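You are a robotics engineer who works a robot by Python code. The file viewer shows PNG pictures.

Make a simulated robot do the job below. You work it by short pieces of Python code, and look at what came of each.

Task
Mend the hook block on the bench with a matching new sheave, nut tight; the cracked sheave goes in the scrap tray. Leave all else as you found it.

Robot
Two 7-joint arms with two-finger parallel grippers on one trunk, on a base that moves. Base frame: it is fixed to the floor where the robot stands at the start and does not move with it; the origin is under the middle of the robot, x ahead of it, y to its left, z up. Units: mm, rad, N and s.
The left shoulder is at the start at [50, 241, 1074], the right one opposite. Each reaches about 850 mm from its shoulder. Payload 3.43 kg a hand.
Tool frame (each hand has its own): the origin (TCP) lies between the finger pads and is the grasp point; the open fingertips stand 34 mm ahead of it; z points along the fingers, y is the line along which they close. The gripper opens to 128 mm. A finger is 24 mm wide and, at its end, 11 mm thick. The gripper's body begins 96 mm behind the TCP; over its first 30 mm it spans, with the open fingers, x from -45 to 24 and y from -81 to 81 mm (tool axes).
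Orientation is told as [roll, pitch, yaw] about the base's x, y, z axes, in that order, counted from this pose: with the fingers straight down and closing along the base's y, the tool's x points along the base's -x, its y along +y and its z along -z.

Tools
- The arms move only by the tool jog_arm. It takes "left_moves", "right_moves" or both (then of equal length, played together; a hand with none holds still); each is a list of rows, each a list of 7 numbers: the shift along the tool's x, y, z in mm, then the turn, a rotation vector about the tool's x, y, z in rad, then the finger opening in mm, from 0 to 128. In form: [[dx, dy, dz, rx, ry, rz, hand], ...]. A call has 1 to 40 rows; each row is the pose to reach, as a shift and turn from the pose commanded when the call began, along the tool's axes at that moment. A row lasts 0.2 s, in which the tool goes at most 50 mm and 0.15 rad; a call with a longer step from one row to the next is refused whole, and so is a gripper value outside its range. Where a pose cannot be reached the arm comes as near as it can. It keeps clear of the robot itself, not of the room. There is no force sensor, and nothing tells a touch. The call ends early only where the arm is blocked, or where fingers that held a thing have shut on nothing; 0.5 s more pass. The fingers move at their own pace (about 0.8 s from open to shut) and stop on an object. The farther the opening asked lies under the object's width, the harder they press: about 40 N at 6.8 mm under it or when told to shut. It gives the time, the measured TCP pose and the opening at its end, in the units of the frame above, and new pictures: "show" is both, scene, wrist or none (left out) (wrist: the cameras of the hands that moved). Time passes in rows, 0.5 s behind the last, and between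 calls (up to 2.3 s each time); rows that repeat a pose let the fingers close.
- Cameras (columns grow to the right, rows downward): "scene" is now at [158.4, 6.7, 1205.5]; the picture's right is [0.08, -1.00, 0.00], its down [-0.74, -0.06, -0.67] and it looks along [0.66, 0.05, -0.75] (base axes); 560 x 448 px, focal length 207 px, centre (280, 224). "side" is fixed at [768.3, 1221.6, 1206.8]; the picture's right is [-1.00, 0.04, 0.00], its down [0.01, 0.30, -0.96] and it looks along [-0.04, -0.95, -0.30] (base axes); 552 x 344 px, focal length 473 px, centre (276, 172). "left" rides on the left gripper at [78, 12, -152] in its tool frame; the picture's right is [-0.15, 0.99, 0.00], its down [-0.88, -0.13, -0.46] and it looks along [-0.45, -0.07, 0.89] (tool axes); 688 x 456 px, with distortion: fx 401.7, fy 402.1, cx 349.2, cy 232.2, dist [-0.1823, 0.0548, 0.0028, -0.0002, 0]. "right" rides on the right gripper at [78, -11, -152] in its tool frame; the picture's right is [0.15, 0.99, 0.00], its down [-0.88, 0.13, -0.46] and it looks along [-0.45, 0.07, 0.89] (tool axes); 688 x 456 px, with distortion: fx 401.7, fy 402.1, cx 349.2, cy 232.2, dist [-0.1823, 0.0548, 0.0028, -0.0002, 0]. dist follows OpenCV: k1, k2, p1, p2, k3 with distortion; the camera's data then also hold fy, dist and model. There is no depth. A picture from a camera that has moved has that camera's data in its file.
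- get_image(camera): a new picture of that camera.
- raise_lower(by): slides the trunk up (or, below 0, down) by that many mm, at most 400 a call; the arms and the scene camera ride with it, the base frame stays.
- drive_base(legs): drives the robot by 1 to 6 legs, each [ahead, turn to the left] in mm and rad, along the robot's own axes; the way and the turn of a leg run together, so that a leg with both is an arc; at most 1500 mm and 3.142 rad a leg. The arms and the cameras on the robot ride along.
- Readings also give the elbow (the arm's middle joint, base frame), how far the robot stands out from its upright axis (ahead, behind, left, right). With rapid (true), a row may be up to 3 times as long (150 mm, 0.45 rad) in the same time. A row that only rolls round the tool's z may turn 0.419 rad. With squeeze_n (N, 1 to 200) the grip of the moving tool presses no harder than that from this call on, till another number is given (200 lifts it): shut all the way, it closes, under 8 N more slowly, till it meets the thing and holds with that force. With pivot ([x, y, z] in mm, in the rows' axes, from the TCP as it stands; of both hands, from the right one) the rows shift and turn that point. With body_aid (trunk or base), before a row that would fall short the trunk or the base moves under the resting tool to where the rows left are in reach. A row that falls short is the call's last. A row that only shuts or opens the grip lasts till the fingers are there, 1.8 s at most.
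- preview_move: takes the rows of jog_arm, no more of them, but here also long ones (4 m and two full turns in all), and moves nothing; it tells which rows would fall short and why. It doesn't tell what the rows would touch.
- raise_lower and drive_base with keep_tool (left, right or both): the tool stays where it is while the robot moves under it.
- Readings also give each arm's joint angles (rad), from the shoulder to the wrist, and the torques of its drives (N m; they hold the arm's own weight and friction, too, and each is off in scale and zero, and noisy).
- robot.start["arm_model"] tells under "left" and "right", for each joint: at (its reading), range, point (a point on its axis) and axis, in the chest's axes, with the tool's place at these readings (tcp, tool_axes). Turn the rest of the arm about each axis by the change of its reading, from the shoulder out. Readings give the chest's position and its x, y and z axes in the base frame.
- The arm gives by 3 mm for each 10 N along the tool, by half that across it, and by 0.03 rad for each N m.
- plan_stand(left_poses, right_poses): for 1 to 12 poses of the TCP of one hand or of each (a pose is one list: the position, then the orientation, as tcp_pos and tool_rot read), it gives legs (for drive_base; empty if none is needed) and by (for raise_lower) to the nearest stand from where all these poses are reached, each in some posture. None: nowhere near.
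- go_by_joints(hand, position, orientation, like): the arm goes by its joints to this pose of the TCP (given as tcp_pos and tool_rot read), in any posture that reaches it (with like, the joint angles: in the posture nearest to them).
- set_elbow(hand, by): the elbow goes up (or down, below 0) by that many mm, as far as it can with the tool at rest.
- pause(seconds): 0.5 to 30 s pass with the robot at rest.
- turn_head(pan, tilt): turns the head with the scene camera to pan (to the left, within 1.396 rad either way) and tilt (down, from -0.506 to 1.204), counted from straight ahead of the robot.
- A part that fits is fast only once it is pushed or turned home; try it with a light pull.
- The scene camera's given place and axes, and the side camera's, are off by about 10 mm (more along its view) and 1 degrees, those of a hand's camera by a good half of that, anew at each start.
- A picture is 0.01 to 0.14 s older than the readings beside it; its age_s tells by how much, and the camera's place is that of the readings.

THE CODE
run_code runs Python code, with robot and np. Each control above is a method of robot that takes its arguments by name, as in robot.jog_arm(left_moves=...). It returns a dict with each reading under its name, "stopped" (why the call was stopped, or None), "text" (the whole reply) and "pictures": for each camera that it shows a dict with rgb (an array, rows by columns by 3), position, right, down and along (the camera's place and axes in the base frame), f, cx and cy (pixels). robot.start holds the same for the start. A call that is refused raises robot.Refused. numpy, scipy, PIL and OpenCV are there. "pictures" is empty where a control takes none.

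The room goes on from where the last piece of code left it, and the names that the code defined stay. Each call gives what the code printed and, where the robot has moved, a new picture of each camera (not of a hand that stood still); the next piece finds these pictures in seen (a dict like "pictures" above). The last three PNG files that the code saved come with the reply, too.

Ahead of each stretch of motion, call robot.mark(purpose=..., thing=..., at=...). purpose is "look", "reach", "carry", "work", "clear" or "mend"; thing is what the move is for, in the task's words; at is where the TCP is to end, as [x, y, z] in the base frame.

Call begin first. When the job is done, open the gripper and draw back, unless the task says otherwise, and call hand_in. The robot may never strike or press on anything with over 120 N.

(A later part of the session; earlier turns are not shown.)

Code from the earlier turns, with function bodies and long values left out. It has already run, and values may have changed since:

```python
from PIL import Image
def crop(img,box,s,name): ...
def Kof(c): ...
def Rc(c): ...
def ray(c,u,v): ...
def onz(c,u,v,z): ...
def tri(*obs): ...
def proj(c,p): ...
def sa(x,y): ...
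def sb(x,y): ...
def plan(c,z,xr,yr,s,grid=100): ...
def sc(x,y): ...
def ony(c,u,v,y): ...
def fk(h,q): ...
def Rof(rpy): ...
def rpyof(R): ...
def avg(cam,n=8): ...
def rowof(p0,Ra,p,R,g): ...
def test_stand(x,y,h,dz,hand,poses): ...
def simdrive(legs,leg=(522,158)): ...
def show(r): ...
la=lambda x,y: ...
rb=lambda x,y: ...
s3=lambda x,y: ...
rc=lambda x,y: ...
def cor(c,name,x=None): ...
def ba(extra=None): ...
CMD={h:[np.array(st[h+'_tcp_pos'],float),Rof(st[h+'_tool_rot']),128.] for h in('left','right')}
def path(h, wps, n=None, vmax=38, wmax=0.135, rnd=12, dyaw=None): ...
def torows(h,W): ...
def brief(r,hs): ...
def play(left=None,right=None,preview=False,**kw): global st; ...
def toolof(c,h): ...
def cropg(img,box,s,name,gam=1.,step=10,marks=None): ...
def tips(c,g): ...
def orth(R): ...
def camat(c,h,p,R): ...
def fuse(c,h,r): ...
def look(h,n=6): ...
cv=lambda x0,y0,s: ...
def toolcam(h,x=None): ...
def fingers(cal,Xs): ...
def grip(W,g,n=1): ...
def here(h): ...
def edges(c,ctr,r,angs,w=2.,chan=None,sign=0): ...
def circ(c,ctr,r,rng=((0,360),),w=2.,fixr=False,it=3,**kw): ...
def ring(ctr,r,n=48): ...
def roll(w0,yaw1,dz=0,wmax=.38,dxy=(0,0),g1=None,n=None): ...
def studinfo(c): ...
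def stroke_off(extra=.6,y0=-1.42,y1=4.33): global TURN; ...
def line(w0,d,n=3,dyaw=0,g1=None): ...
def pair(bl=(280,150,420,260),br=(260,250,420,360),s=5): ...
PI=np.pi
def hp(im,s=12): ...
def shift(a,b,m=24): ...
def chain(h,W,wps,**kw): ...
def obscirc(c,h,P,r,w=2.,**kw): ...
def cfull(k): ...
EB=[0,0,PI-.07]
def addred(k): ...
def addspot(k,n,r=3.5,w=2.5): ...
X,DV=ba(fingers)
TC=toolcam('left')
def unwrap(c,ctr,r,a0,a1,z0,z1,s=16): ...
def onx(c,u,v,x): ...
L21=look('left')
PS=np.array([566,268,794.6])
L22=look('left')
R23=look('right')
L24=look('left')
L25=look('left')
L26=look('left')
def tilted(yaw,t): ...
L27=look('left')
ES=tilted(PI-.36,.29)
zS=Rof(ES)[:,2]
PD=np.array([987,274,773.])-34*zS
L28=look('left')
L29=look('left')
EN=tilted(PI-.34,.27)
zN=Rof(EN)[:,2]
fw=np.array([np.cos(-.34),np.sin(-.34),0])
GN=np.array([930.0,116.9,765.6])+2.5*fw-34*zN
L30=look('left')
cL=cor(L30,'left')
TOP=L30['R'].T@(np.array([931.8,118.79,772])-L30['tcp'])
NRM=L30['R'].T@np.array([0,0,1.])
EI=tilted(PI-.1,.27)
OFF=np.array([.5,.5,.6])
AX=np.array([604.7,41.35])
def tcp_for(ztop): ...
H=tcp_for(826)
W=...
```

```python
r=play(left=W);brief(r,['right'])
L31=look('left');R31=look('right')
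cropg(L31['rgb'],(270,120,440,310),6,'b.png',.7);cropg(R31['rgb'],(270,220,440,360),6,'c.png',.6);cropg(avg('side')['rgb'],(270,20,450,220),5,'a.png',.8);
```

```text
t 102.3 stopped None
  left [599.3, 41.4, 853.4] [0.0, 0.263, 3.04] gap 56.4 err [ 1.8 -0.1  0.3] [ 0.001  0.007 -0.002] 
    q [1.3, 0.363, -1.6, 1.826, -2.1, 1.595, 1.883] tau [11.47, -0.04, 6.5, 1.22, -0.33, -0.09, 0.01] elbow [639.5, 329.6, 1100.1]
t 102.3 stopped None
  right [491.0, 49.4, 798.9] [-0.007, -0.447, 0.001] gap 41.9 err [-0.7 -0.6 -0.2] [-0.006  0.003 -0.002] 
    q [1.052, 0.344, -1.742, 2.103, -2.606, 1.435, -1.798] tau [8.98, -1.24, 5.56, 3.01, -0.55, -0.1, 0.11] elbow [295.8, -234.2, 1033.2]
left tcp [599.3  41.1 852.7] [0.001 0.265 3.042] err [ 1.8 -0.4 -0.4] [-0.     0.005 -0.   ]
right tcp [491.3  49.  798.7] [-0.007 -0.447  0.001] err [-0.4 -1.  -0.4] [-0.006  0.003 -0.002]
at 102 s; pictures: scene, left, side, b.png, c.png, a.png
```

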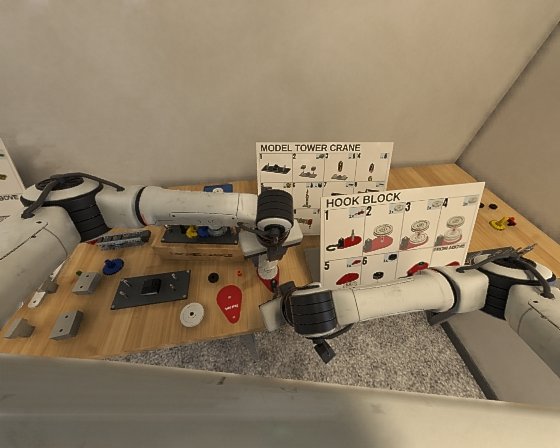

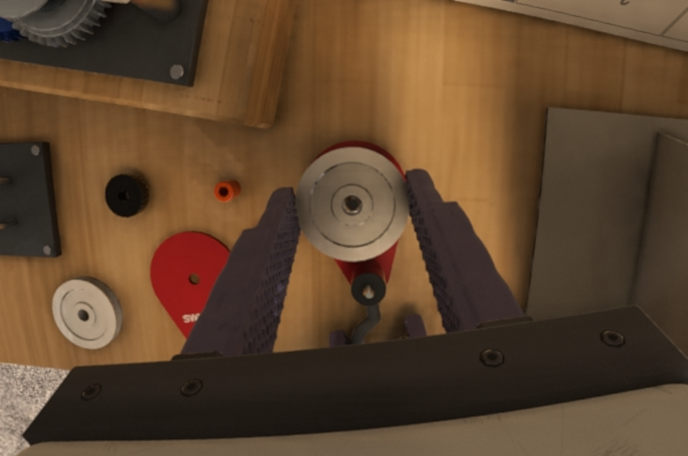

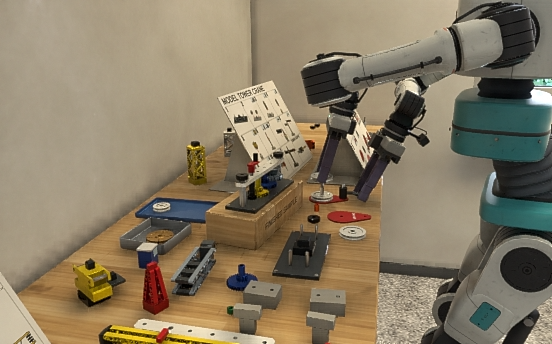

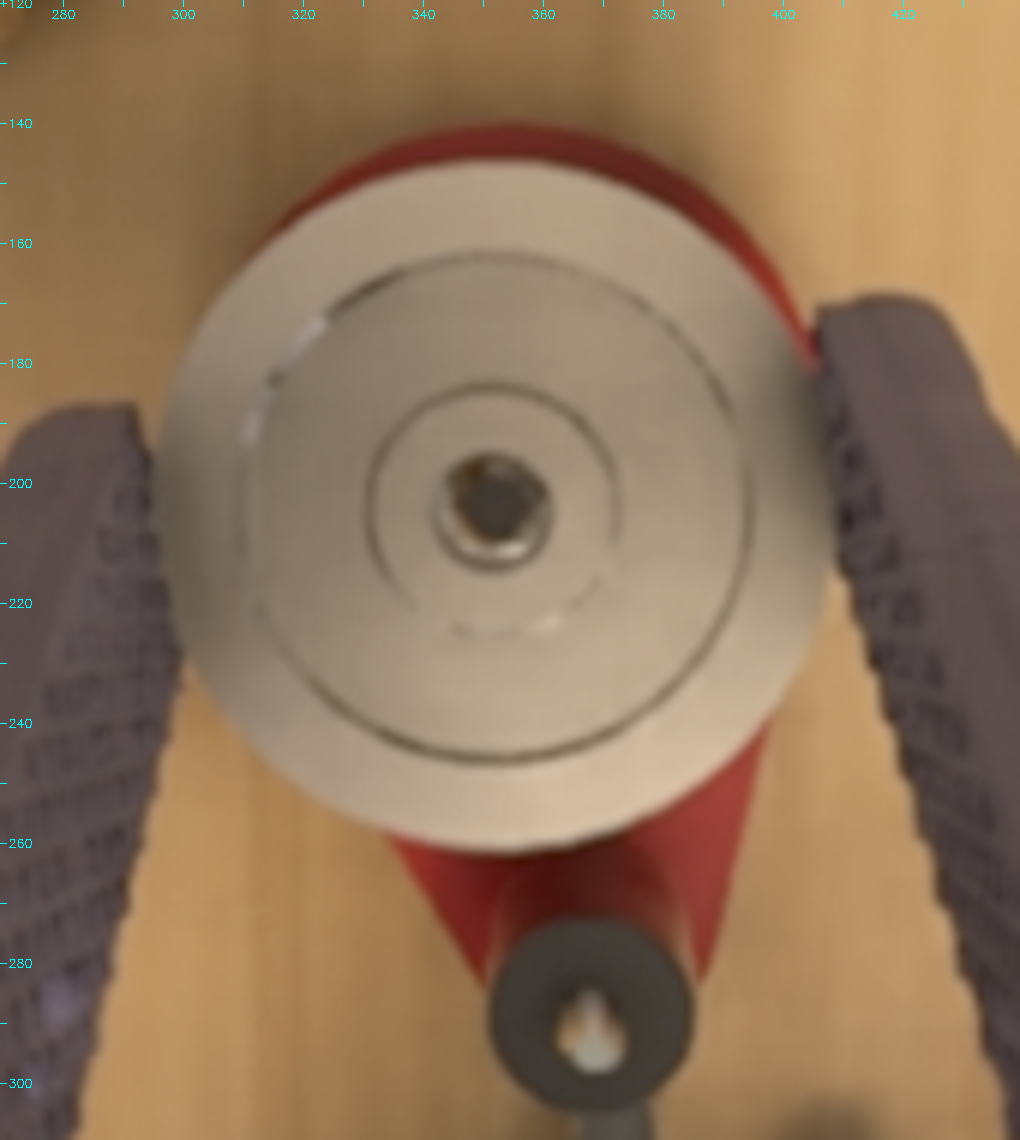

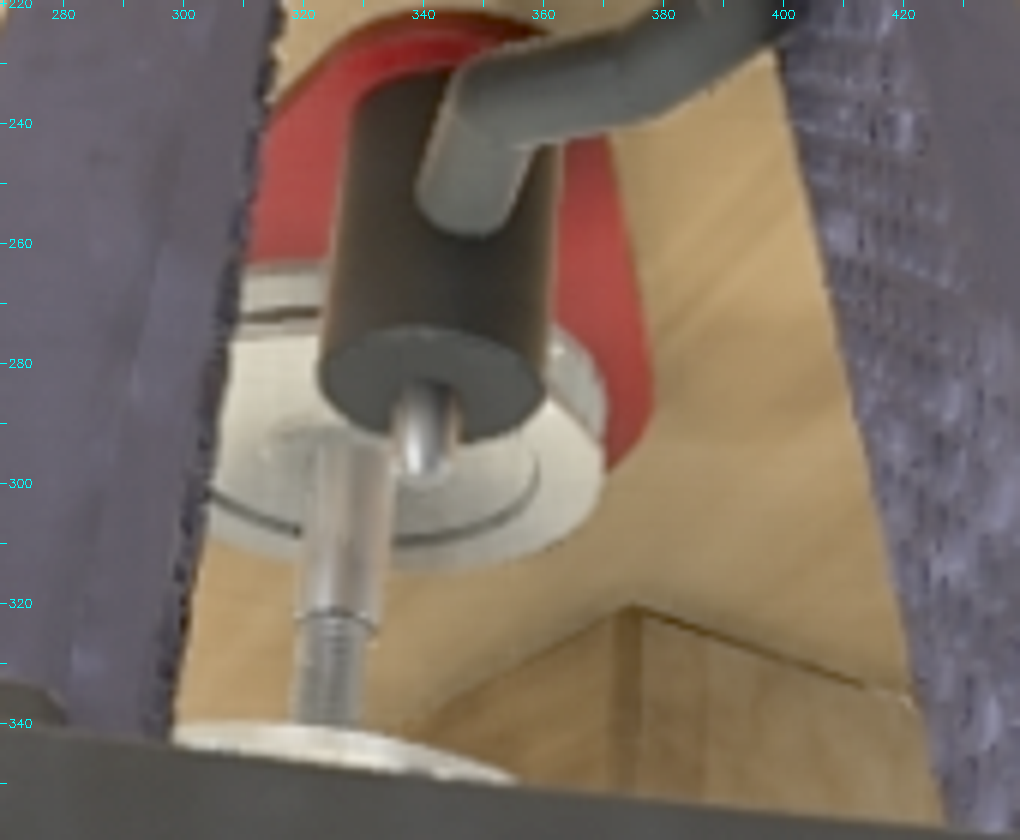

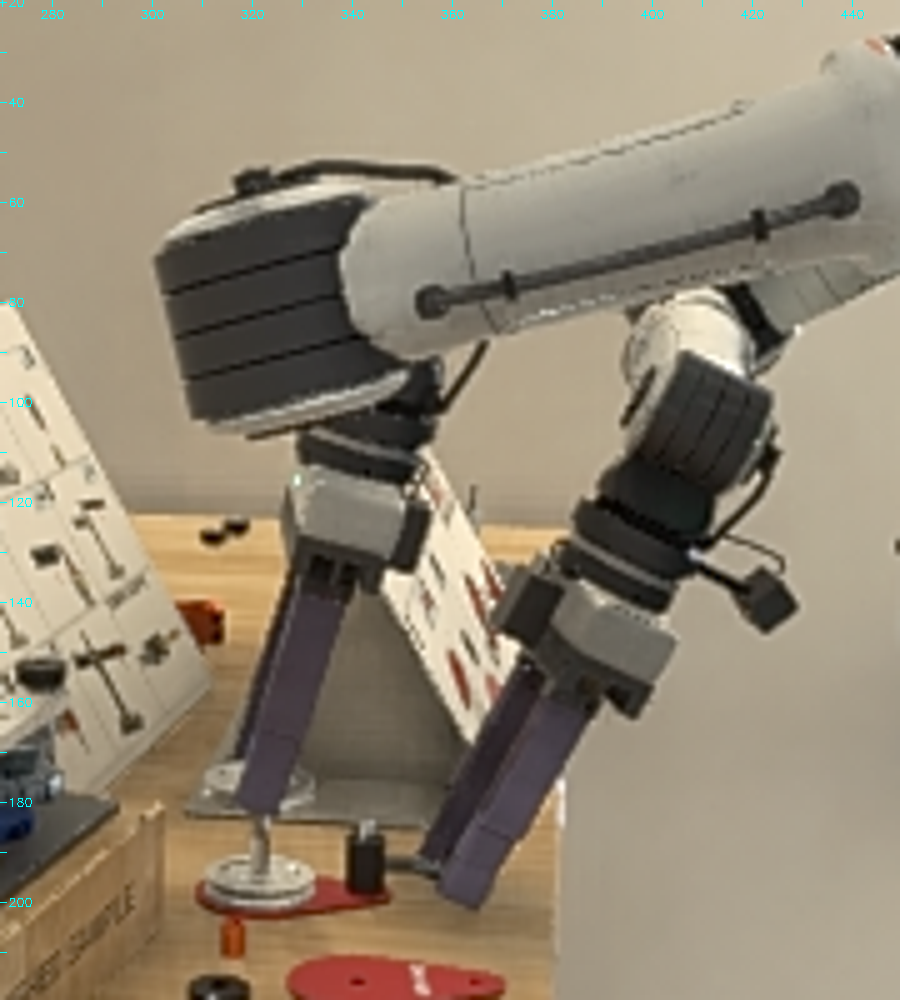

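```python
l31=cv(270,120,6)
c20=cfull('L20');POST=circ(c20,[549.3,45.3,793],9.5,((60,150),(210,300)),w=1.5);print('post',POST,circ(cfull('L19'),[549.3,45.3,793],9.5,((190,330),),w=1.5))
BASE=circ(c20,[604.7,41.3,759.8],34.5,((-60,60),),w=1.5,fixr=True);print('base',BASE)
def marks(c):
    cL=cor(c,'left');d={}
    f=circ(cL,POST[0],POST[1],((60,150),(210,300)),w=2,fixr=True);d['post']=f[0]-POST[0]
    f=circ(cL,BASE[0],34.5,((-40,40),),w=1.5,fixr=True);d['base']=f[0]-BASE[0]
    f=circ(cL,X['red'],3,w=2,chan=[1,0,0],sign=1);d['red']=f[0]-X['red']
    f=circ(cL,X['sscr'],3.5,w=2,chan=[1,1,1],sign=-1);d['sscr']=f[0]-X['sscr']
    print({k:v[:2].round(2) for k,v in d.items()});return d
marks(L31);cL=cor(L31,'left');tp=L31['tcp']+L31['R']@TOP
print('sheave',tp,circ(cL,tp,29,((-50,50),(130,230)),w=1.2),circ(cL,tp,5,w=.8,chan=[1,1,1],sign=1))
print('stud',onz(cL,*l31(495,503),809.7),circ(cL,onz(cL,*l31(495,503),809.7),3.1,((100,260),),w=1,fixr=True,chan=[1,1,1],sign=1))
for c in(L21,L22,L25,L26):
    d=marks(c);tp=c['tcp']+c['R']@[0,0,26];f=circ(cor(c,'left'),tp,29,((-30,30),(130,230)),w=1.5);print(c['cmd'][0],f,(f[0]-d['post'])[:2]-AX)
```

```text
post (array([549.65,  45.35, 793.  ]), np.float64(10.62), 0.05, 60) (array([549.32,  45.65, 793.  ]), np.float64(10.74), 0.06, 47)
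base (array([604.74,  41.49, 759.8 ]), 34.5, 0.13, 40)
{'post': array([-0.71, -0.09]), 'base': array([-0.41, -0.25]), 'red': array([-0.2 ,  0.13]), 'sscr': array([-0.42,  0.02])}
sheave [605.878  40.416 824.997] (array([605.81,  40.34, 825.  ]), np.float64(29.04), 0.05, 68) (array([605.77,  40.47, 825.  ]), np.float64(5.18), 0.05, 120)
stud [604.601  41.067 809.7  ] (array([603.93,  41.16, 809.7 ]), 3.1, 0.06, 54)
{'post': array([-1.28,  0.2 ]), 'base': array([-1.3 ,  0.16]), 'red': array([-1.11,  0.4 ]), 'sscr': array([-1.  ,  0.24])}
[604.2  41.  817.9] (array([603.22,  41.16, 792.38]), np.float64(29.02), 0.07, 54) [-0.2  -0.39]
{'post': array([-0.36, -0.49]), 'base': array([-0.07, -0.75]), 'red': array([-0.28, -0.31]), 'sscr': array([-0.24, -0.39])}
[604.5  41.2 849.9] (array([604.73,  40.26, 823.68]), np.float64(29.01), 0.06, 54) [ 0.39 -0.6 ]
{'post': array([-1.51, -0.33]), 'base': array([-1.34, -0.34]), 'red': array([-1.36, -0.05]), 'sscr': array([-1.17, -0.12])}
[604.2  40.9 807.9] (array([603.47,  41.28, 782.6 ]), np.float64(29.03), 0.06, 54) [0.28 0.26]
{'post': array([-1.44,  0.3 ]), 'base': array([-0.92,  0.33]), 'red': array([-0.88,  0.56]), 'sscr': array([-0.66,  0.49])}
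[604.4  41.1 850.9] (array([604.26,  42.68, 826.33]), np.float64(29.03), 0.11, 54) [1.   1.03]
at 102 s; pictures: none, as the robot has not moved
```

```python
def down(dxy,dz,n,dyaw=0):
    W=line(here('left'),[0,0,dz],n);u=np.minimum(1,np.arange(1,n+1)/min(2,n));W[:,:2]+=np.outer(u,dxy);W[:,5]+=u*dyaw;return W
def insight(top):
    a=look('left');b=look('right');cL=cor(a,'left');tp=a['tcp']+a['R']@top;d=marks(a)
    f=circ(cL,tp,29,((-30,30),(130,230)),w=1.5);print('sheave',f,'axle minus sheave',(AX+(d['post']+d['base'])[:2]/2-f[0][:2]).round(2))
    Image.fromarray(np.hstack([cropg(a['rgb'],(285,130,425,270),5,None,.7,marks=[(proj(cL,ring(np.r_[f[0][:2],809.7],3.1,12)),(0,255,0))]),cropg(b['rgb'],(280,220,420,360),5,None,.6)])).save('b.png');return a,b
r=play(left=down([-1.4,.7],-19.5,5))
L32,R32=insight(TOP)
```

```text
t 103.5 stopped None
  left [597.6, 43.2, 833.9] [0.0, 0.263, 3.04] gap 56.4 err [1.5 1.  0.3] [ 0.001  0.007 -0.002] 
    q [1.269, 0.361, -1.627, 1.812, -2.138, 1.566, 1.888] tau [11.57, -0.78, 6.63, 1.3, -0.34, -0.01, 0.03] elbow [638.6, 328.8, 1094.3]
left tcp [597.6  42.7 833.4] [0.    0.264 3.041] err [ 1.5  0.4 -0.2] [ 0.     0.006 -0.001]
right tcp [491.4  49.  798.8] [-0.007 -0.447  0.001] err [-0.3 -1.  -0.3] [-0.006  0.003 -0.002]
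{'post': array([-0.73,  0.14]), 'base': array([-0.2 , -0.01]), 'red': array([0.22, 0.49]), 'sscr': array([0.04, 0.15])}
sheave (array([604.09,  41.97, 805.71]), np.float64(29.08), 0.04, 54) axle minus sheave [ 0.14 -0.55]
at 104 s; pictures: scene, left, side, b.png
```

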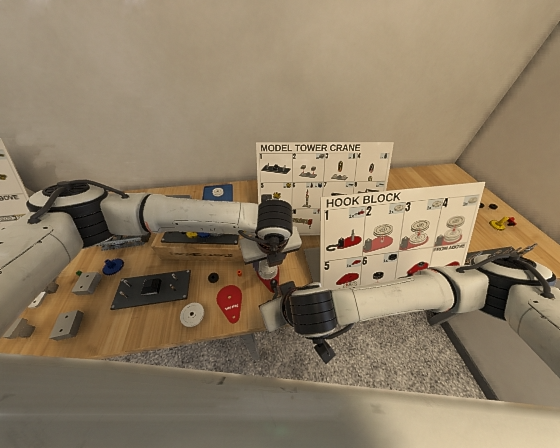

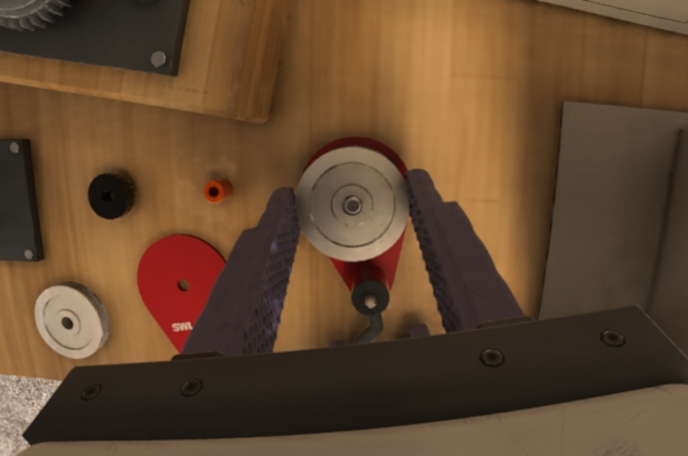

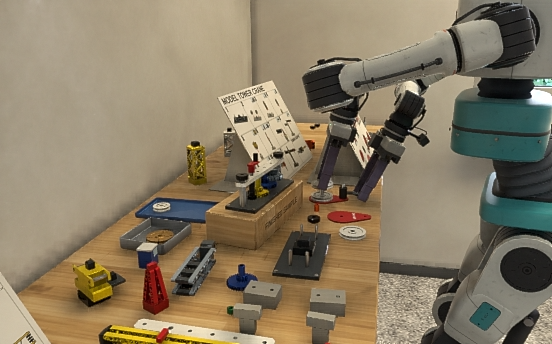

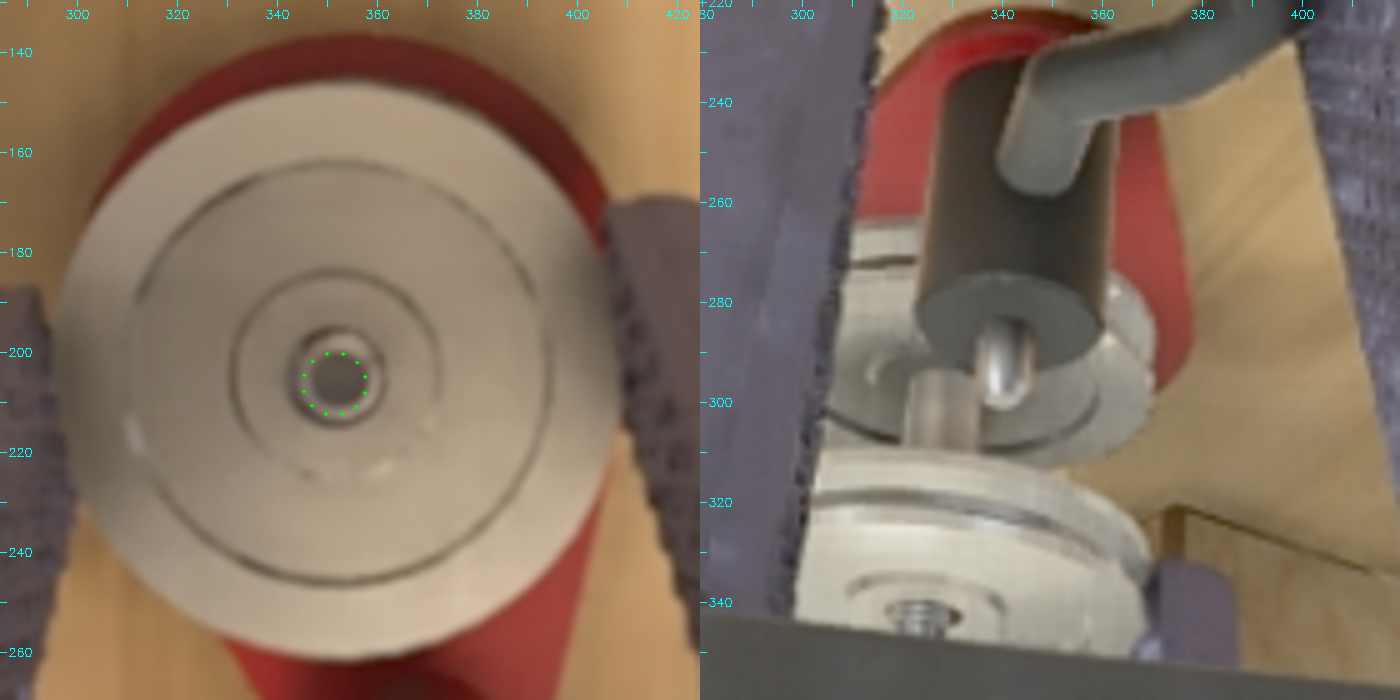

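```python
r=play(left=down([.25,-.45],-6,3))
L33,R33=insight(TOP)
if L33['tcp'][2]-CMD['left'][0][2]<1.5:
    r=play(left=down([0,0],-18,4))
    L34,R34=insight(TOP)
```

```text
t 104.4 stopped None
  left [597.7, 42.4, 828.1] [0.0, 0.263, 3.04] gap 56.4 err [1.3 0.6 0.5] [ 0.001  0.007 -0.002] 
    q [1.258, 0.36, -1.632, 1.803, -2.15, 1.555, 1.888] tau [11.13, 0.0, 6.35, 1.61, -0.15, 0.2, 0.07] elbow [634.9, 331.5, 1090.3]
left tcp [598.   42.4 828.1] [0.    0.266 3.04 ] err [1.6 0.7 0.6] [ 0.     0.004 -0.002]
right tcp [491.4  49.  798.8] [-0.007 -0.447  0.001] err [-0.3 -1.  -0.3] [-0.006  0.003 -0.002]
{'post': array([-0.59,  0.26]), 'base': array([0.08, 0.25]), 'red': array([0.35, 0.8 ]), 'sscr': array([0.38, 0.47])}
sheave (array([604.52,  41.74, 800.44]), np.float64(29.07), 0.03, 54) axle minus sheave [-0.07 -0.13]
t 105.7 stopped None
  left [597.3, 42.5, 809.6] [0.001, 0.266, 3.041] gap 56.4 err [0.9 0.7 0. ] [-0.001  0.004 -0.001] 
    q [1.23, 0.354, -1.653, 1.78, -2.183, 1.527, 1.888] tau [10.54, -0.75, 5.69, 1.72, -0.05, 0.13, 0.07] elbow [632.6, 327.6, 1080.5]
left tcp [596.6  42.3 809.8] [0.002 0.268 3.041] err [0.2 0.6 0.3] [-0.001  0.002 -0.001]
right tcp [491.3  49.1 798.8] [-0.007 -0.447  0.001] err [-0.4 -0.9 -0.3] [-0.006  0.003 -0.002]
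{'post': array([-1.33, -0.12]), 'base': array([-1.18, -0.09]), 'red': array([-0.87,  0.02]), 'sscr': array([-1.39, -0.47])}
sheave (array([603.17,  41.61, 782.16]), np.float64(29.07), 0.03, 54) axle minus sheave [ 0.28 -0.37]
at 106 s; pictures: scene, left, side, b.png
```

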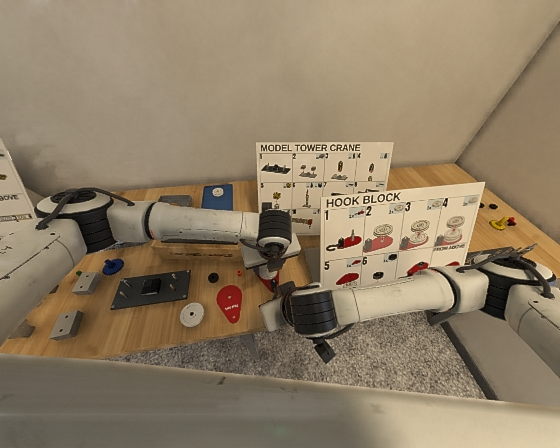

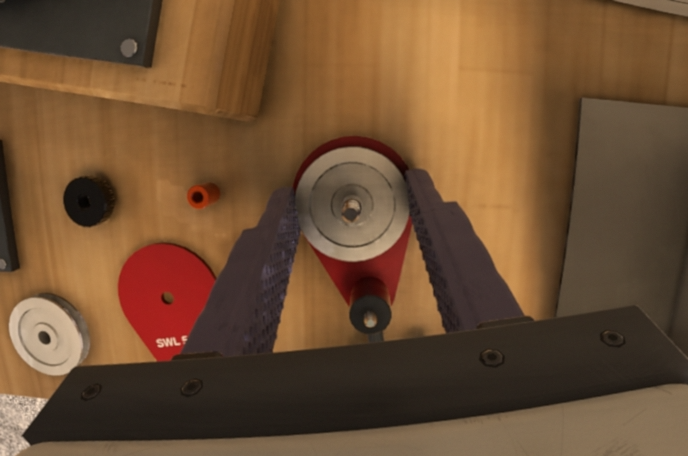

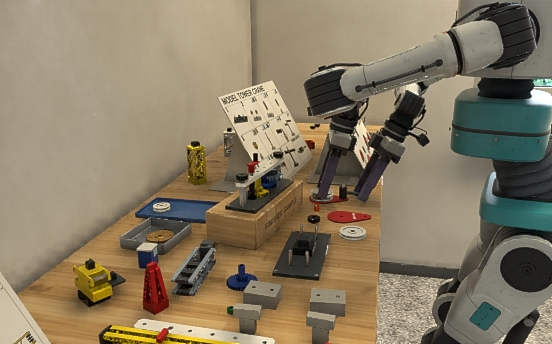

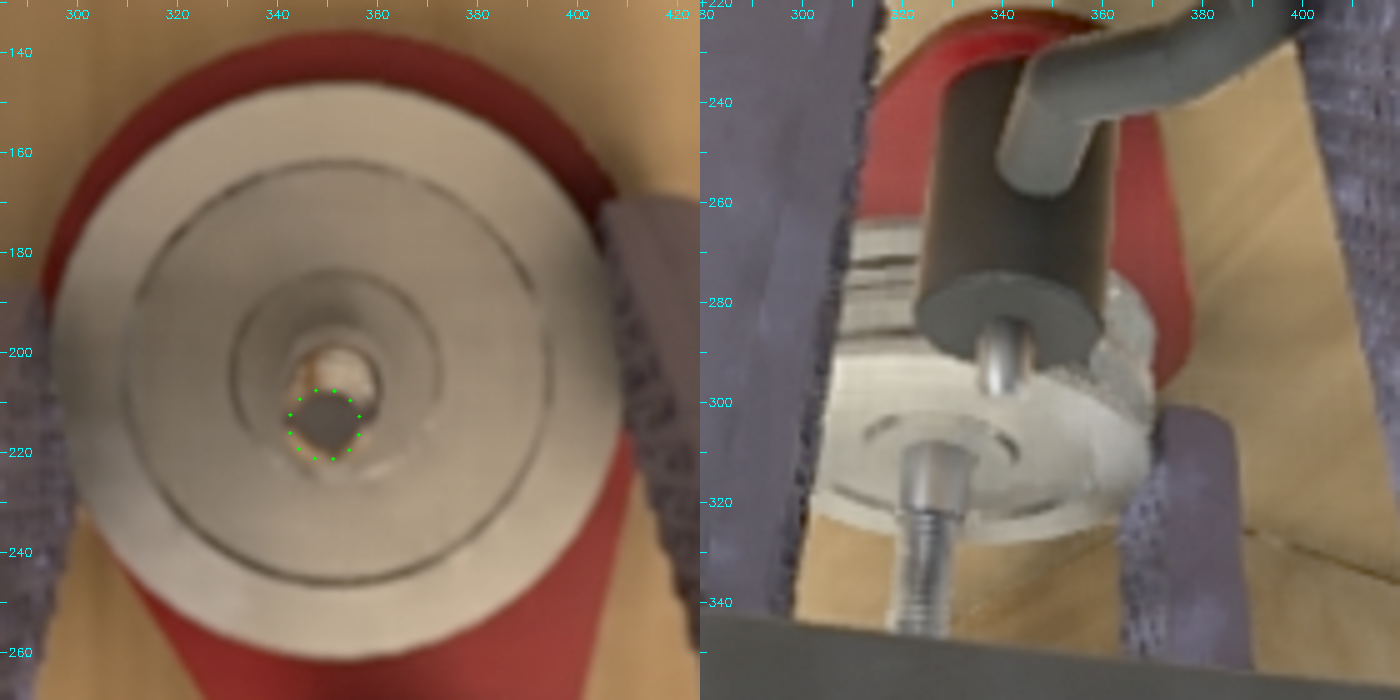

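```python
for c in(L24,L31,L33): print(circ(cor(c,'left'),[565.5,268.5,769.8],29,((0,200),),w=2.5,chan=[0,0,1],sign=-1))
robot.mark(purpose='reach',thing='top sheave',at=[float(v) for v in PS])
p=CMD['left'][0]
W=grip(here('left'),68)[1:]
GS3=PS+[0,-.3,.3]
W=chain('left',W,[(p+[0,0,52],EI,68),(GS3+[6,-30,55],EB,68),(GS3+[0,0,26],EB,68),(GS3,EB,68)],vmax=32,rnd=7)
print(W.round(1));play(left=W,preview=True)
r=play(left=W)
L35=look('left');R35=look('right');cL=cor(L35,'left');print(circ(cL,[565.5,268.5,769.8],29,((-40,40),(130,230)),w=2.5,chan=[0,0,1],sign=-1))
Image.fromarray(np.hstack([cropg(c['rgb'],(290,240,400,350),6,None,.7) for c in(R23,R35)])).save('b.png')
```

```text
(array([566.51, 265.12, 769.8 ]), np.float64(28.68), 0.06, 67)
(array([566.07, 265.65, 769.8 ]), np.float64(28.75), 0.05, 67)
(array([566.54, 266.69, 769.8 ]), np.float64(28.83), 0.05, 67)
[[596.4  41.8 809.6   0.    0.3   3.   68. ]
 [596.4  41.8 815.1   0.    0.3   3.   68. ]
 [596.4  41.8 831.6   0.    0.3   3.   68. ]
 [596.2  43.4 857.1   0.    0.3   3.   68. ]
 [592.8  70.2 859.9   0.    0.2   3.   68. ]
 [589.  101.2 858.    0.    0.2   3.1  68. ]
 [585.1 132.3 856.2   0.    0.1   3.1  68. ]
 [581.2 163.4 854.3   0.    0.1   3.1  68. ]
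 [577.4 194.4 852.5   0.    0.1   3.1  68. ]
 [573.5 225.5 850.6   0.    0.    3.1  68. ]
 [569.3 251.2 836.8   0.    0.    3.1  68. ]
 [566.2 266.8 816.4   0.    0.    3.1  68. ]
 [566.  267.7 800.3   0.    0.    3.1  68. ]
 [566.  267.7 794.9   0.    0.    3.1  68. ]]
every row is in reach
t 109.4 stopped None
  left [568.0, 269.6, 796.3] [-0.001, 0.003, 3.069] gap 68.0 err [2.  1.9 1.4] [ 0.001 -0.003 -0.003] 
    q [1.079, 1.112, -1.628, 2.267, -2.072, 1.342, 1.655] tau [6.97, 2.46, 4.96, 2.1, -0.08, -0.14, 0.1] elbow [594.7, 558.4, 1109.9]
left tcp [567.5 269.2 795. ] [-0.001  0.004  3.069] err [1.5 1.5 0.1] [ 0.    -0.004 -0.003]
right tcp [491.4  49.1 798.8] [-0.007 -0.447  0.001] err [-0.3 -0.9 -0.4] [-0.006  0.003 -0.002]
(array([566.25, 268.67, 769.8 ]), np.float64(28.59), 0.04, 61)
at 109 s; pictures: scene, left, side, b.png
```

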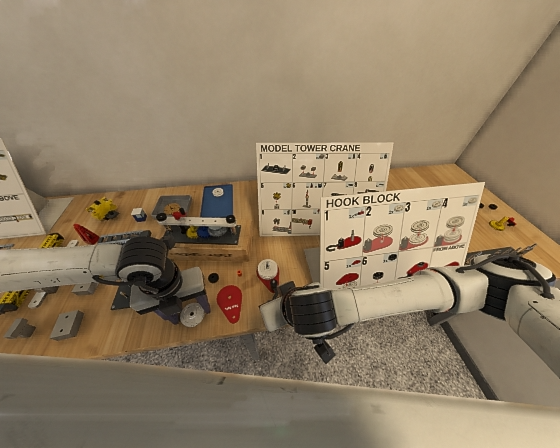

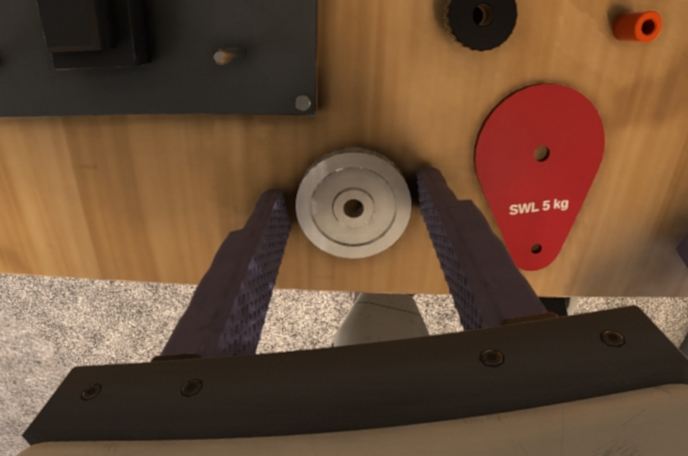

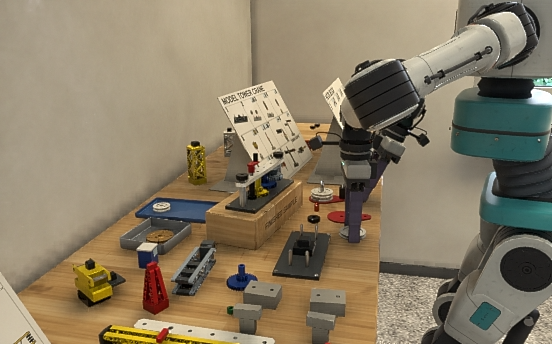

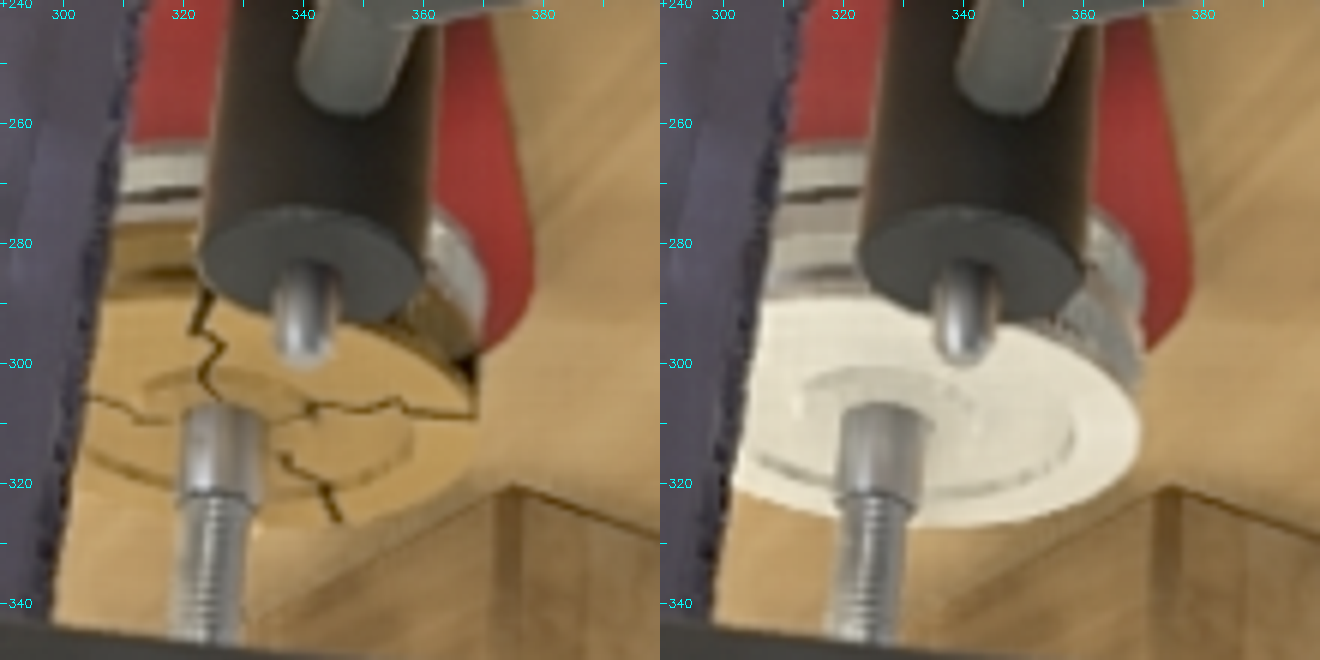

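```python
r=play(left=grip(here('left'),45)[1:])
L36=look('left')
def intool(c): t=dict(TC);t['rgb']=c['rgb'];return t
for c in(L21,L22,L25,L36): f=circ(intool(c),[0,0,26],29,((-30,30),(130,230)),w=2);print(f)
zt=26+(29.03-f[1])/.16;TOP2=circ(intool(L36),[0,0,zt],29,((-30,30),(130,230)),w=2)[0];print(TOP2)
OFF=np.array([.9,.6,.5])
H=np.r_[AX,825]-Rof(EB)@TOP2-OFF
robot.mark(purpose='carry',thing='top sheave',at=[float(v) for v in H-[0,0,32.5]])
W=path('left',[(GS3+[0,0,28],EB,45),(H+[-14,75,14],EB,45),(H+[0,3,14],EB,45),(H,EB,45)],vmax=30,rnd=7);print(W.round(1))
r=play(left=W)
L37,R37=insight(TOP2)
```

```text
t 110.1 stopped None
  left [568.0, 269.6, 796.2] [-0.001, 0.003, 3.069] gap 56.0 err [2.  1.9 1.3] [ 0.001 -0.003 -0.003] 
    q [1.077, 1.112, -1.628, 2.267, -2.072, 1.342, 1.655] tau [7.09, 3.1, 5.32, 2.36, -0.03, -0.06, 0.05] elbow [594.7, 558.4, 1109.9]
left tcp [567.5 269.2 794.9] [-0.001  0.004  3.069] err [1.5 1.5 0. ] [ 0.    -0.004 -0.003]
(array([-0.98,  0.17, 26.  ]), np.float64(29.05), 0.07, 54)
(array([-0.88,  0.23, 26.  ]), np.float64(29.05), 0.05, 54)
(array([-0.82,  0.01, 26.  ]), np.float64(29.02), 0.07, 54)
(array([-1.8 ,  0.21, 26.  ]), np.float64(28.78), 0.04, 54)
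[-2.49  0.12 27.56]
[[566.  267.7 800.5   0.    0.    3.1  45. ]
 [566.1 266.9 816.7   0.    0.    3.1  45. ]
 [569.5 247.2 828.7   0.    0.    3.1  45. ]
 [574.4 219.2 836.7   0.    0.    3.1  45. ]
 [579.2 191.3 844.6   0.    0.    3.1  45. ]
 [584.1 163.3 852.5   0.    0.    3.1  45. ]
 [588.9 135.3 860.5   0.    0.    3.1  45. ]
 [594.  107.1 866.    0.    0.    3.1  45. ]
 [599.6  78.2 866.1   0.    0.    3.1  45. ]
 [604.7  51.8 865.6   0.    0.    3.1  45. ]
 [606.2  42.1 857.1   0.    0.    3.1  45. ]
 [606.3  40.7 852.1   0.    0.    3.1  45. ]]
t 112.8 stopped None
  left [607.8, 41.0, 853.1] [0.002, 0.0, 3.068] gap 56.0 err [1.5 0.3 1. ] [-0.002  0.    -0.004] 
    q [1.297, 0.4, -1.525, 1.648, -1.829, 1.527, 1.682] tau [12.39, 0.39, 6.93, 1.4, -0.09, -0.15, 0.04] elbow [643.0, 337.5, 1106.9]
left tcp [607.   41.1 852.5] [0.003 0.001 3.067] err [0.7 0.4 0.4] [-0.003 -0.001 -0.004]
right tcp [491.4  49.1 798.8] [-0.007 -0.447  0.001] err [-0.3 -0.9 -0.4] [-0.006  0.003 -0.002]
{'post': array([-0.14, -0.36]), 'base': array([ 0.07, -0.58]), 'red': array([ 0.25, -0.3 ]), 'sscr': array([ 0.37, -0.56])}
sheave (array([604.66,  41.01, 824.92]), np.float64(29.18), 0.06, 54) axle minus sheave [ 0.   -0.13]
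at 113 s; pictures: scene, left, side, b.png
```

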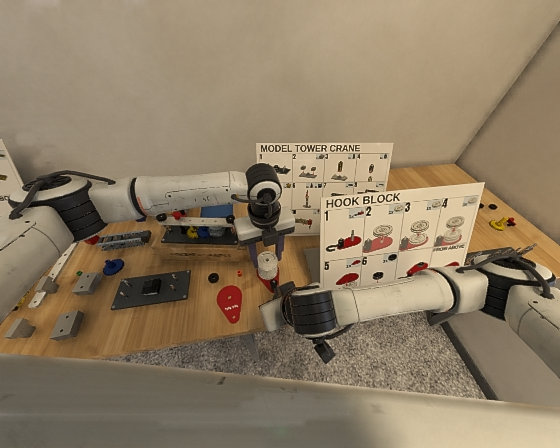

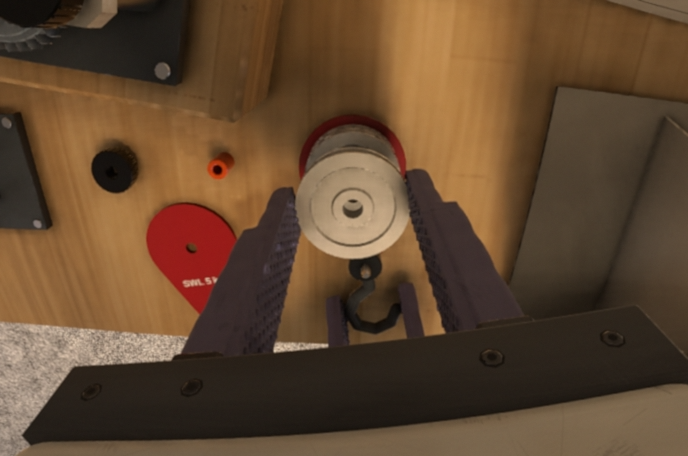

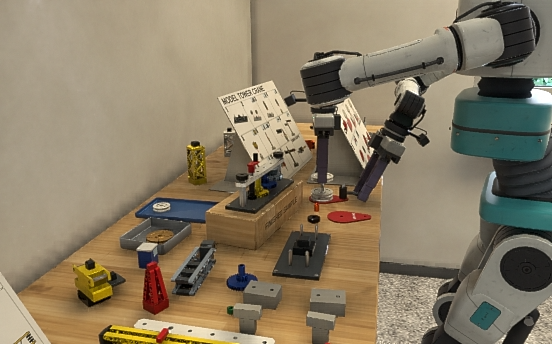

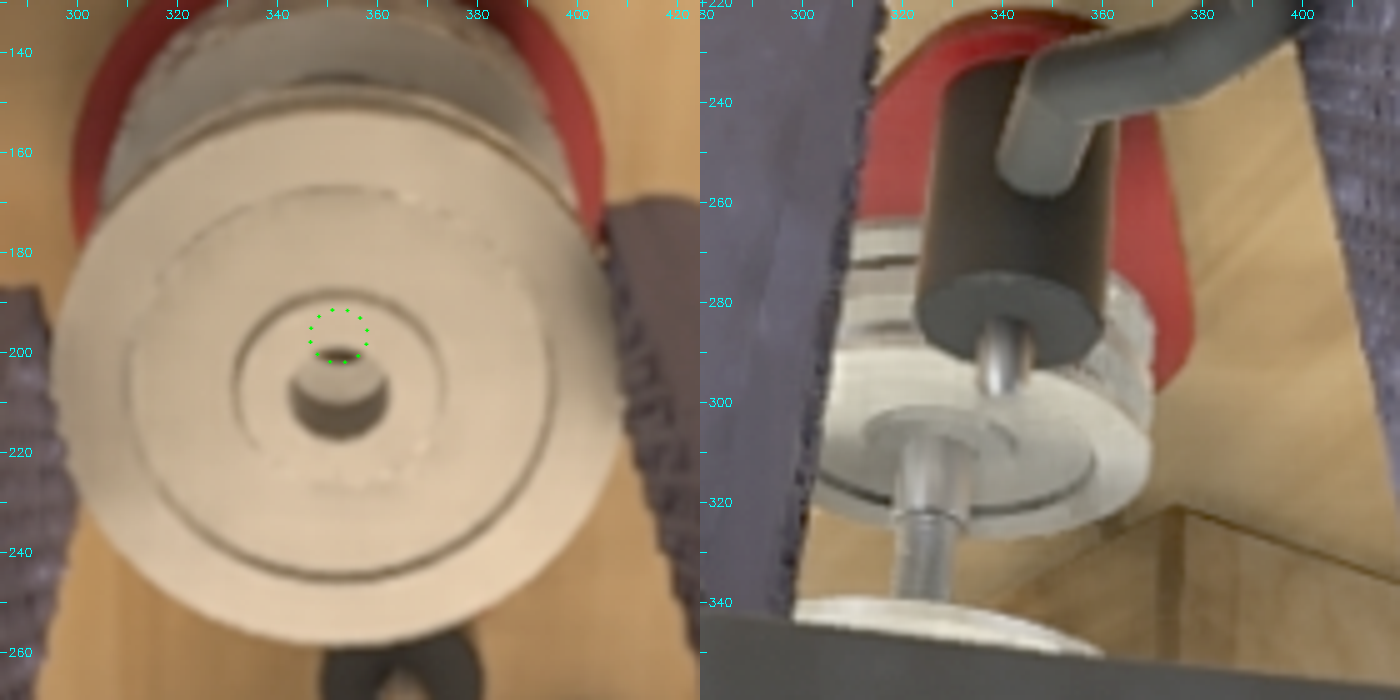

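```python
TOP2=np.array([-2.07,.15,26.6])
r=play(left=down([-.3,-.1],-20,5))
L38,R38=insight(TOP2)
cL=cor(L38,'left');print('stud',circ(cL,[604.5,41.2,809.7],3.1,w=1.2))
```

```text
t 114.1 stopped None
  left [607.4, 41.2, 832.7] [0.003, 0.0, 3.068] gap 56.0 err [1.4 0.6 0.6] [-0.003  0.    -0.004] 
    q [1.267, 0.393, -1.545, 1.623, -1.859, 1.494, 1.67] tau [12.38, 0.04, 6.92, 1.28, -0.01, -0.13, 0.05] elbow [637.5, 337.7, 1098.0]
left tcp [607.4  41.  833.2] [0.004 0.001 3.068] err [1.4 0.4 1.2] [-0.004 -0.001 -0.003]
right tcp [491.4  49.1 798.8] [-0.007 -0.447  0.001] err [-0.3 -0.9 -0.4] [-0.006  0.003 -0.002]
{'post': array([-0.68,  0.01]), 'base': array([-0.35, -0.48]), 'red': array([-0.34,  0.16]), 'sscr': array([-0.24, -0.  ])}
sheave (array([605.4 ,  40.8 , 806.63]), np.float64(29.04), 0.08, 54) axle minus sheave [-1.21  0.31]
stud (array([603.57,  41.34, 809.7 ]), np.float64(3.37), 0.13, 118)
at 114 s; pictures: scene, left, side, b.png
```

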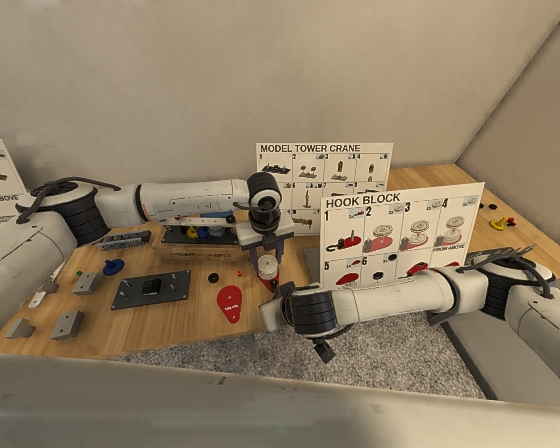

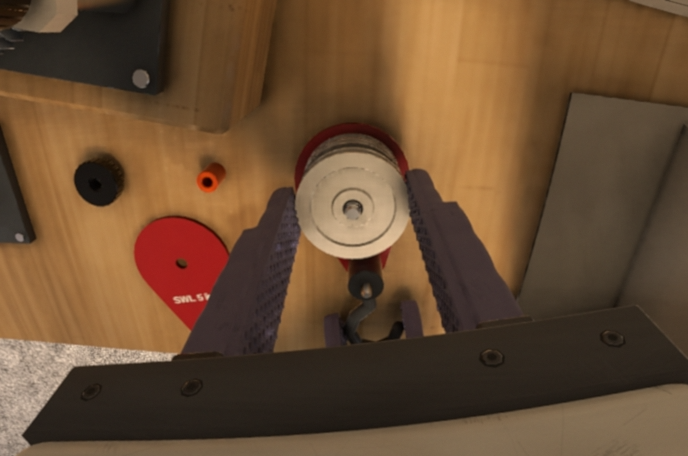

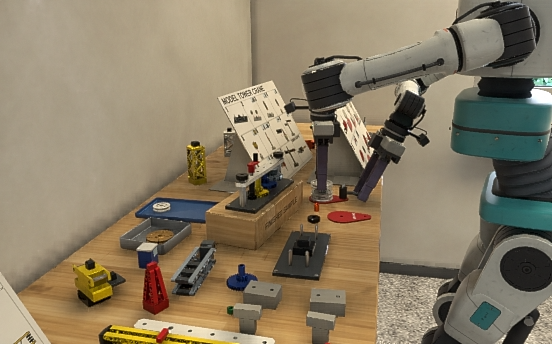

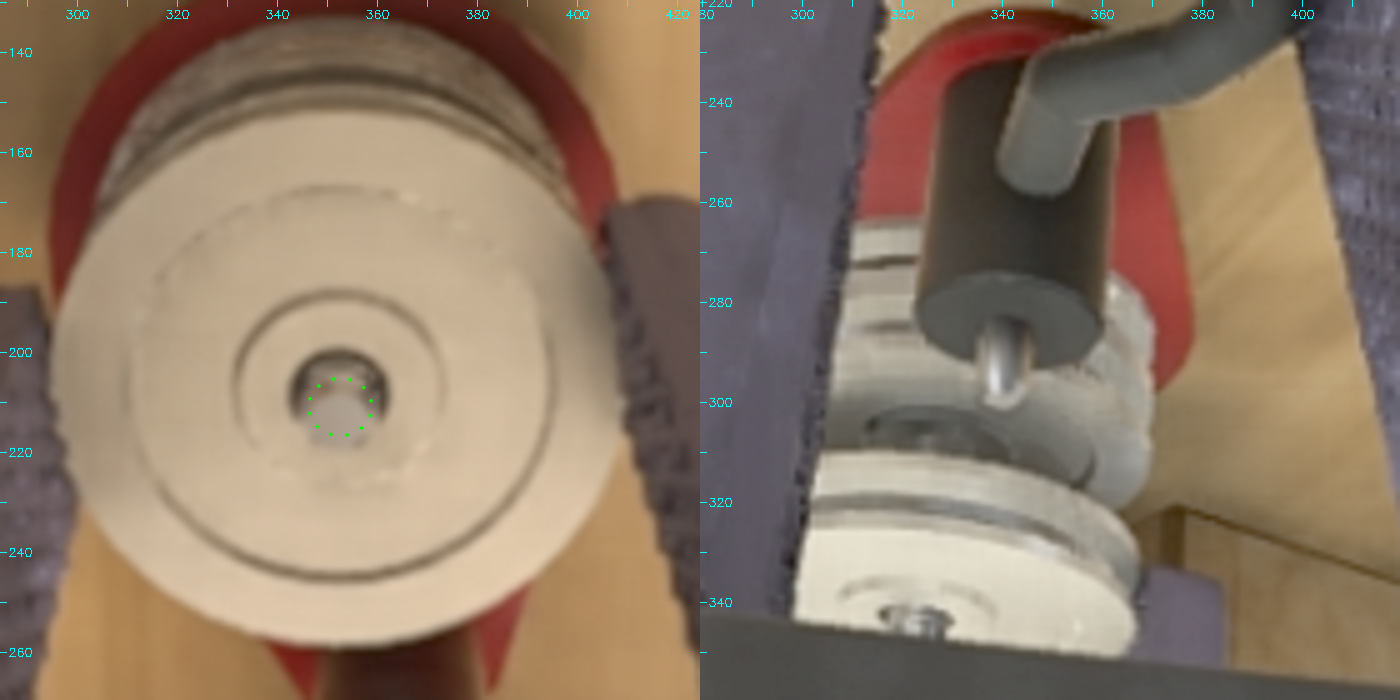

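```python
r=play(left=down([-1.3,.4],-6.5,4))
L39,R39=insight(TOP2)
if L39['tcp'][2]-CMD['left'][0][2]<1.7:
    r=play(left=down([0,0],-7.3,3))
    L40,R40=insight(TOP2)
```

```text
t 115.1 stopped None
  left [605.7, 41.7, 825.9] [0.003, 0.001, 3.069] gap 56.0 err [1.  0.7 0.3] [-0.003 -0.001 -0.003] 
    q [1.255, 0.391, -1.552, 1.62, -1.873, 1.48, 1.672] tau [12.05, -0.9, 6.35, 1.43, 0.16, 0.1, 0.01] elbow [637.9, 339.2, 1094.9]
left tcp [605.8  41.3 825.5] [0.005 0.002 3.069] err [ 1.1  0.3 -0.1] [-0.005 -0.002 -0.002]
right tcp [491.4  49.1 798.8] [-0.007 -0.447  0.001] err [-0.3 -0.9 -0.4] [-0.006  0.003 -0.002]
{'post': array([-0.91, -0.19]), 'base': array([-0.76, -0.18]), 'red': array([-0.49, -0.01]), 'sscr': array([-0.41, -0.21])}
sheave (array([603.81,  41.06, 798.88]), np.float64(29.02), 0.08, 54) axle minus sheave [0.06 0.1 ]
t 115.9 stopped None
  left [606.8, 42.3, 819.3] [0.003, 0.0, 3.068] gap 56.0 err [2.1 1.3 1. ] [-0.003  0.    -0.004] 
    q [1.244, 0.389, -1.557, 1.609, -1.88, 1.471, 1.667] tau [11.65, -0.55, 5.76, 0.93, -0.14, 0.04, 0.03] elbow [637.8, 338.6, 1091.1]
left tcp [606.4  42.4 819. ] [0.003 0.002 3.069] err [1.7 1.4 0.8] [-0.004 -0.002 -0.003]
right tcp [491.4  49.1 798.8] [-0.007 -0.447  0.001] err [-0.3 -0.9 -0.4] [-0.006  0.003 -0.002]
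{'post': array([-0.1 ,  0.56]), 'base': array([-0.13,  0.35]), 'red': array([0.02, 0.65]), 'sscr': array([-0.07,  0.32])}
sheave (array([604.44,  42.15, 792.41]), np.float64(29.02), 0.06, 54) axle minus sheave [ 0.14 -0.34]
at 116 s; pictures: scene, left, side, b.png
```

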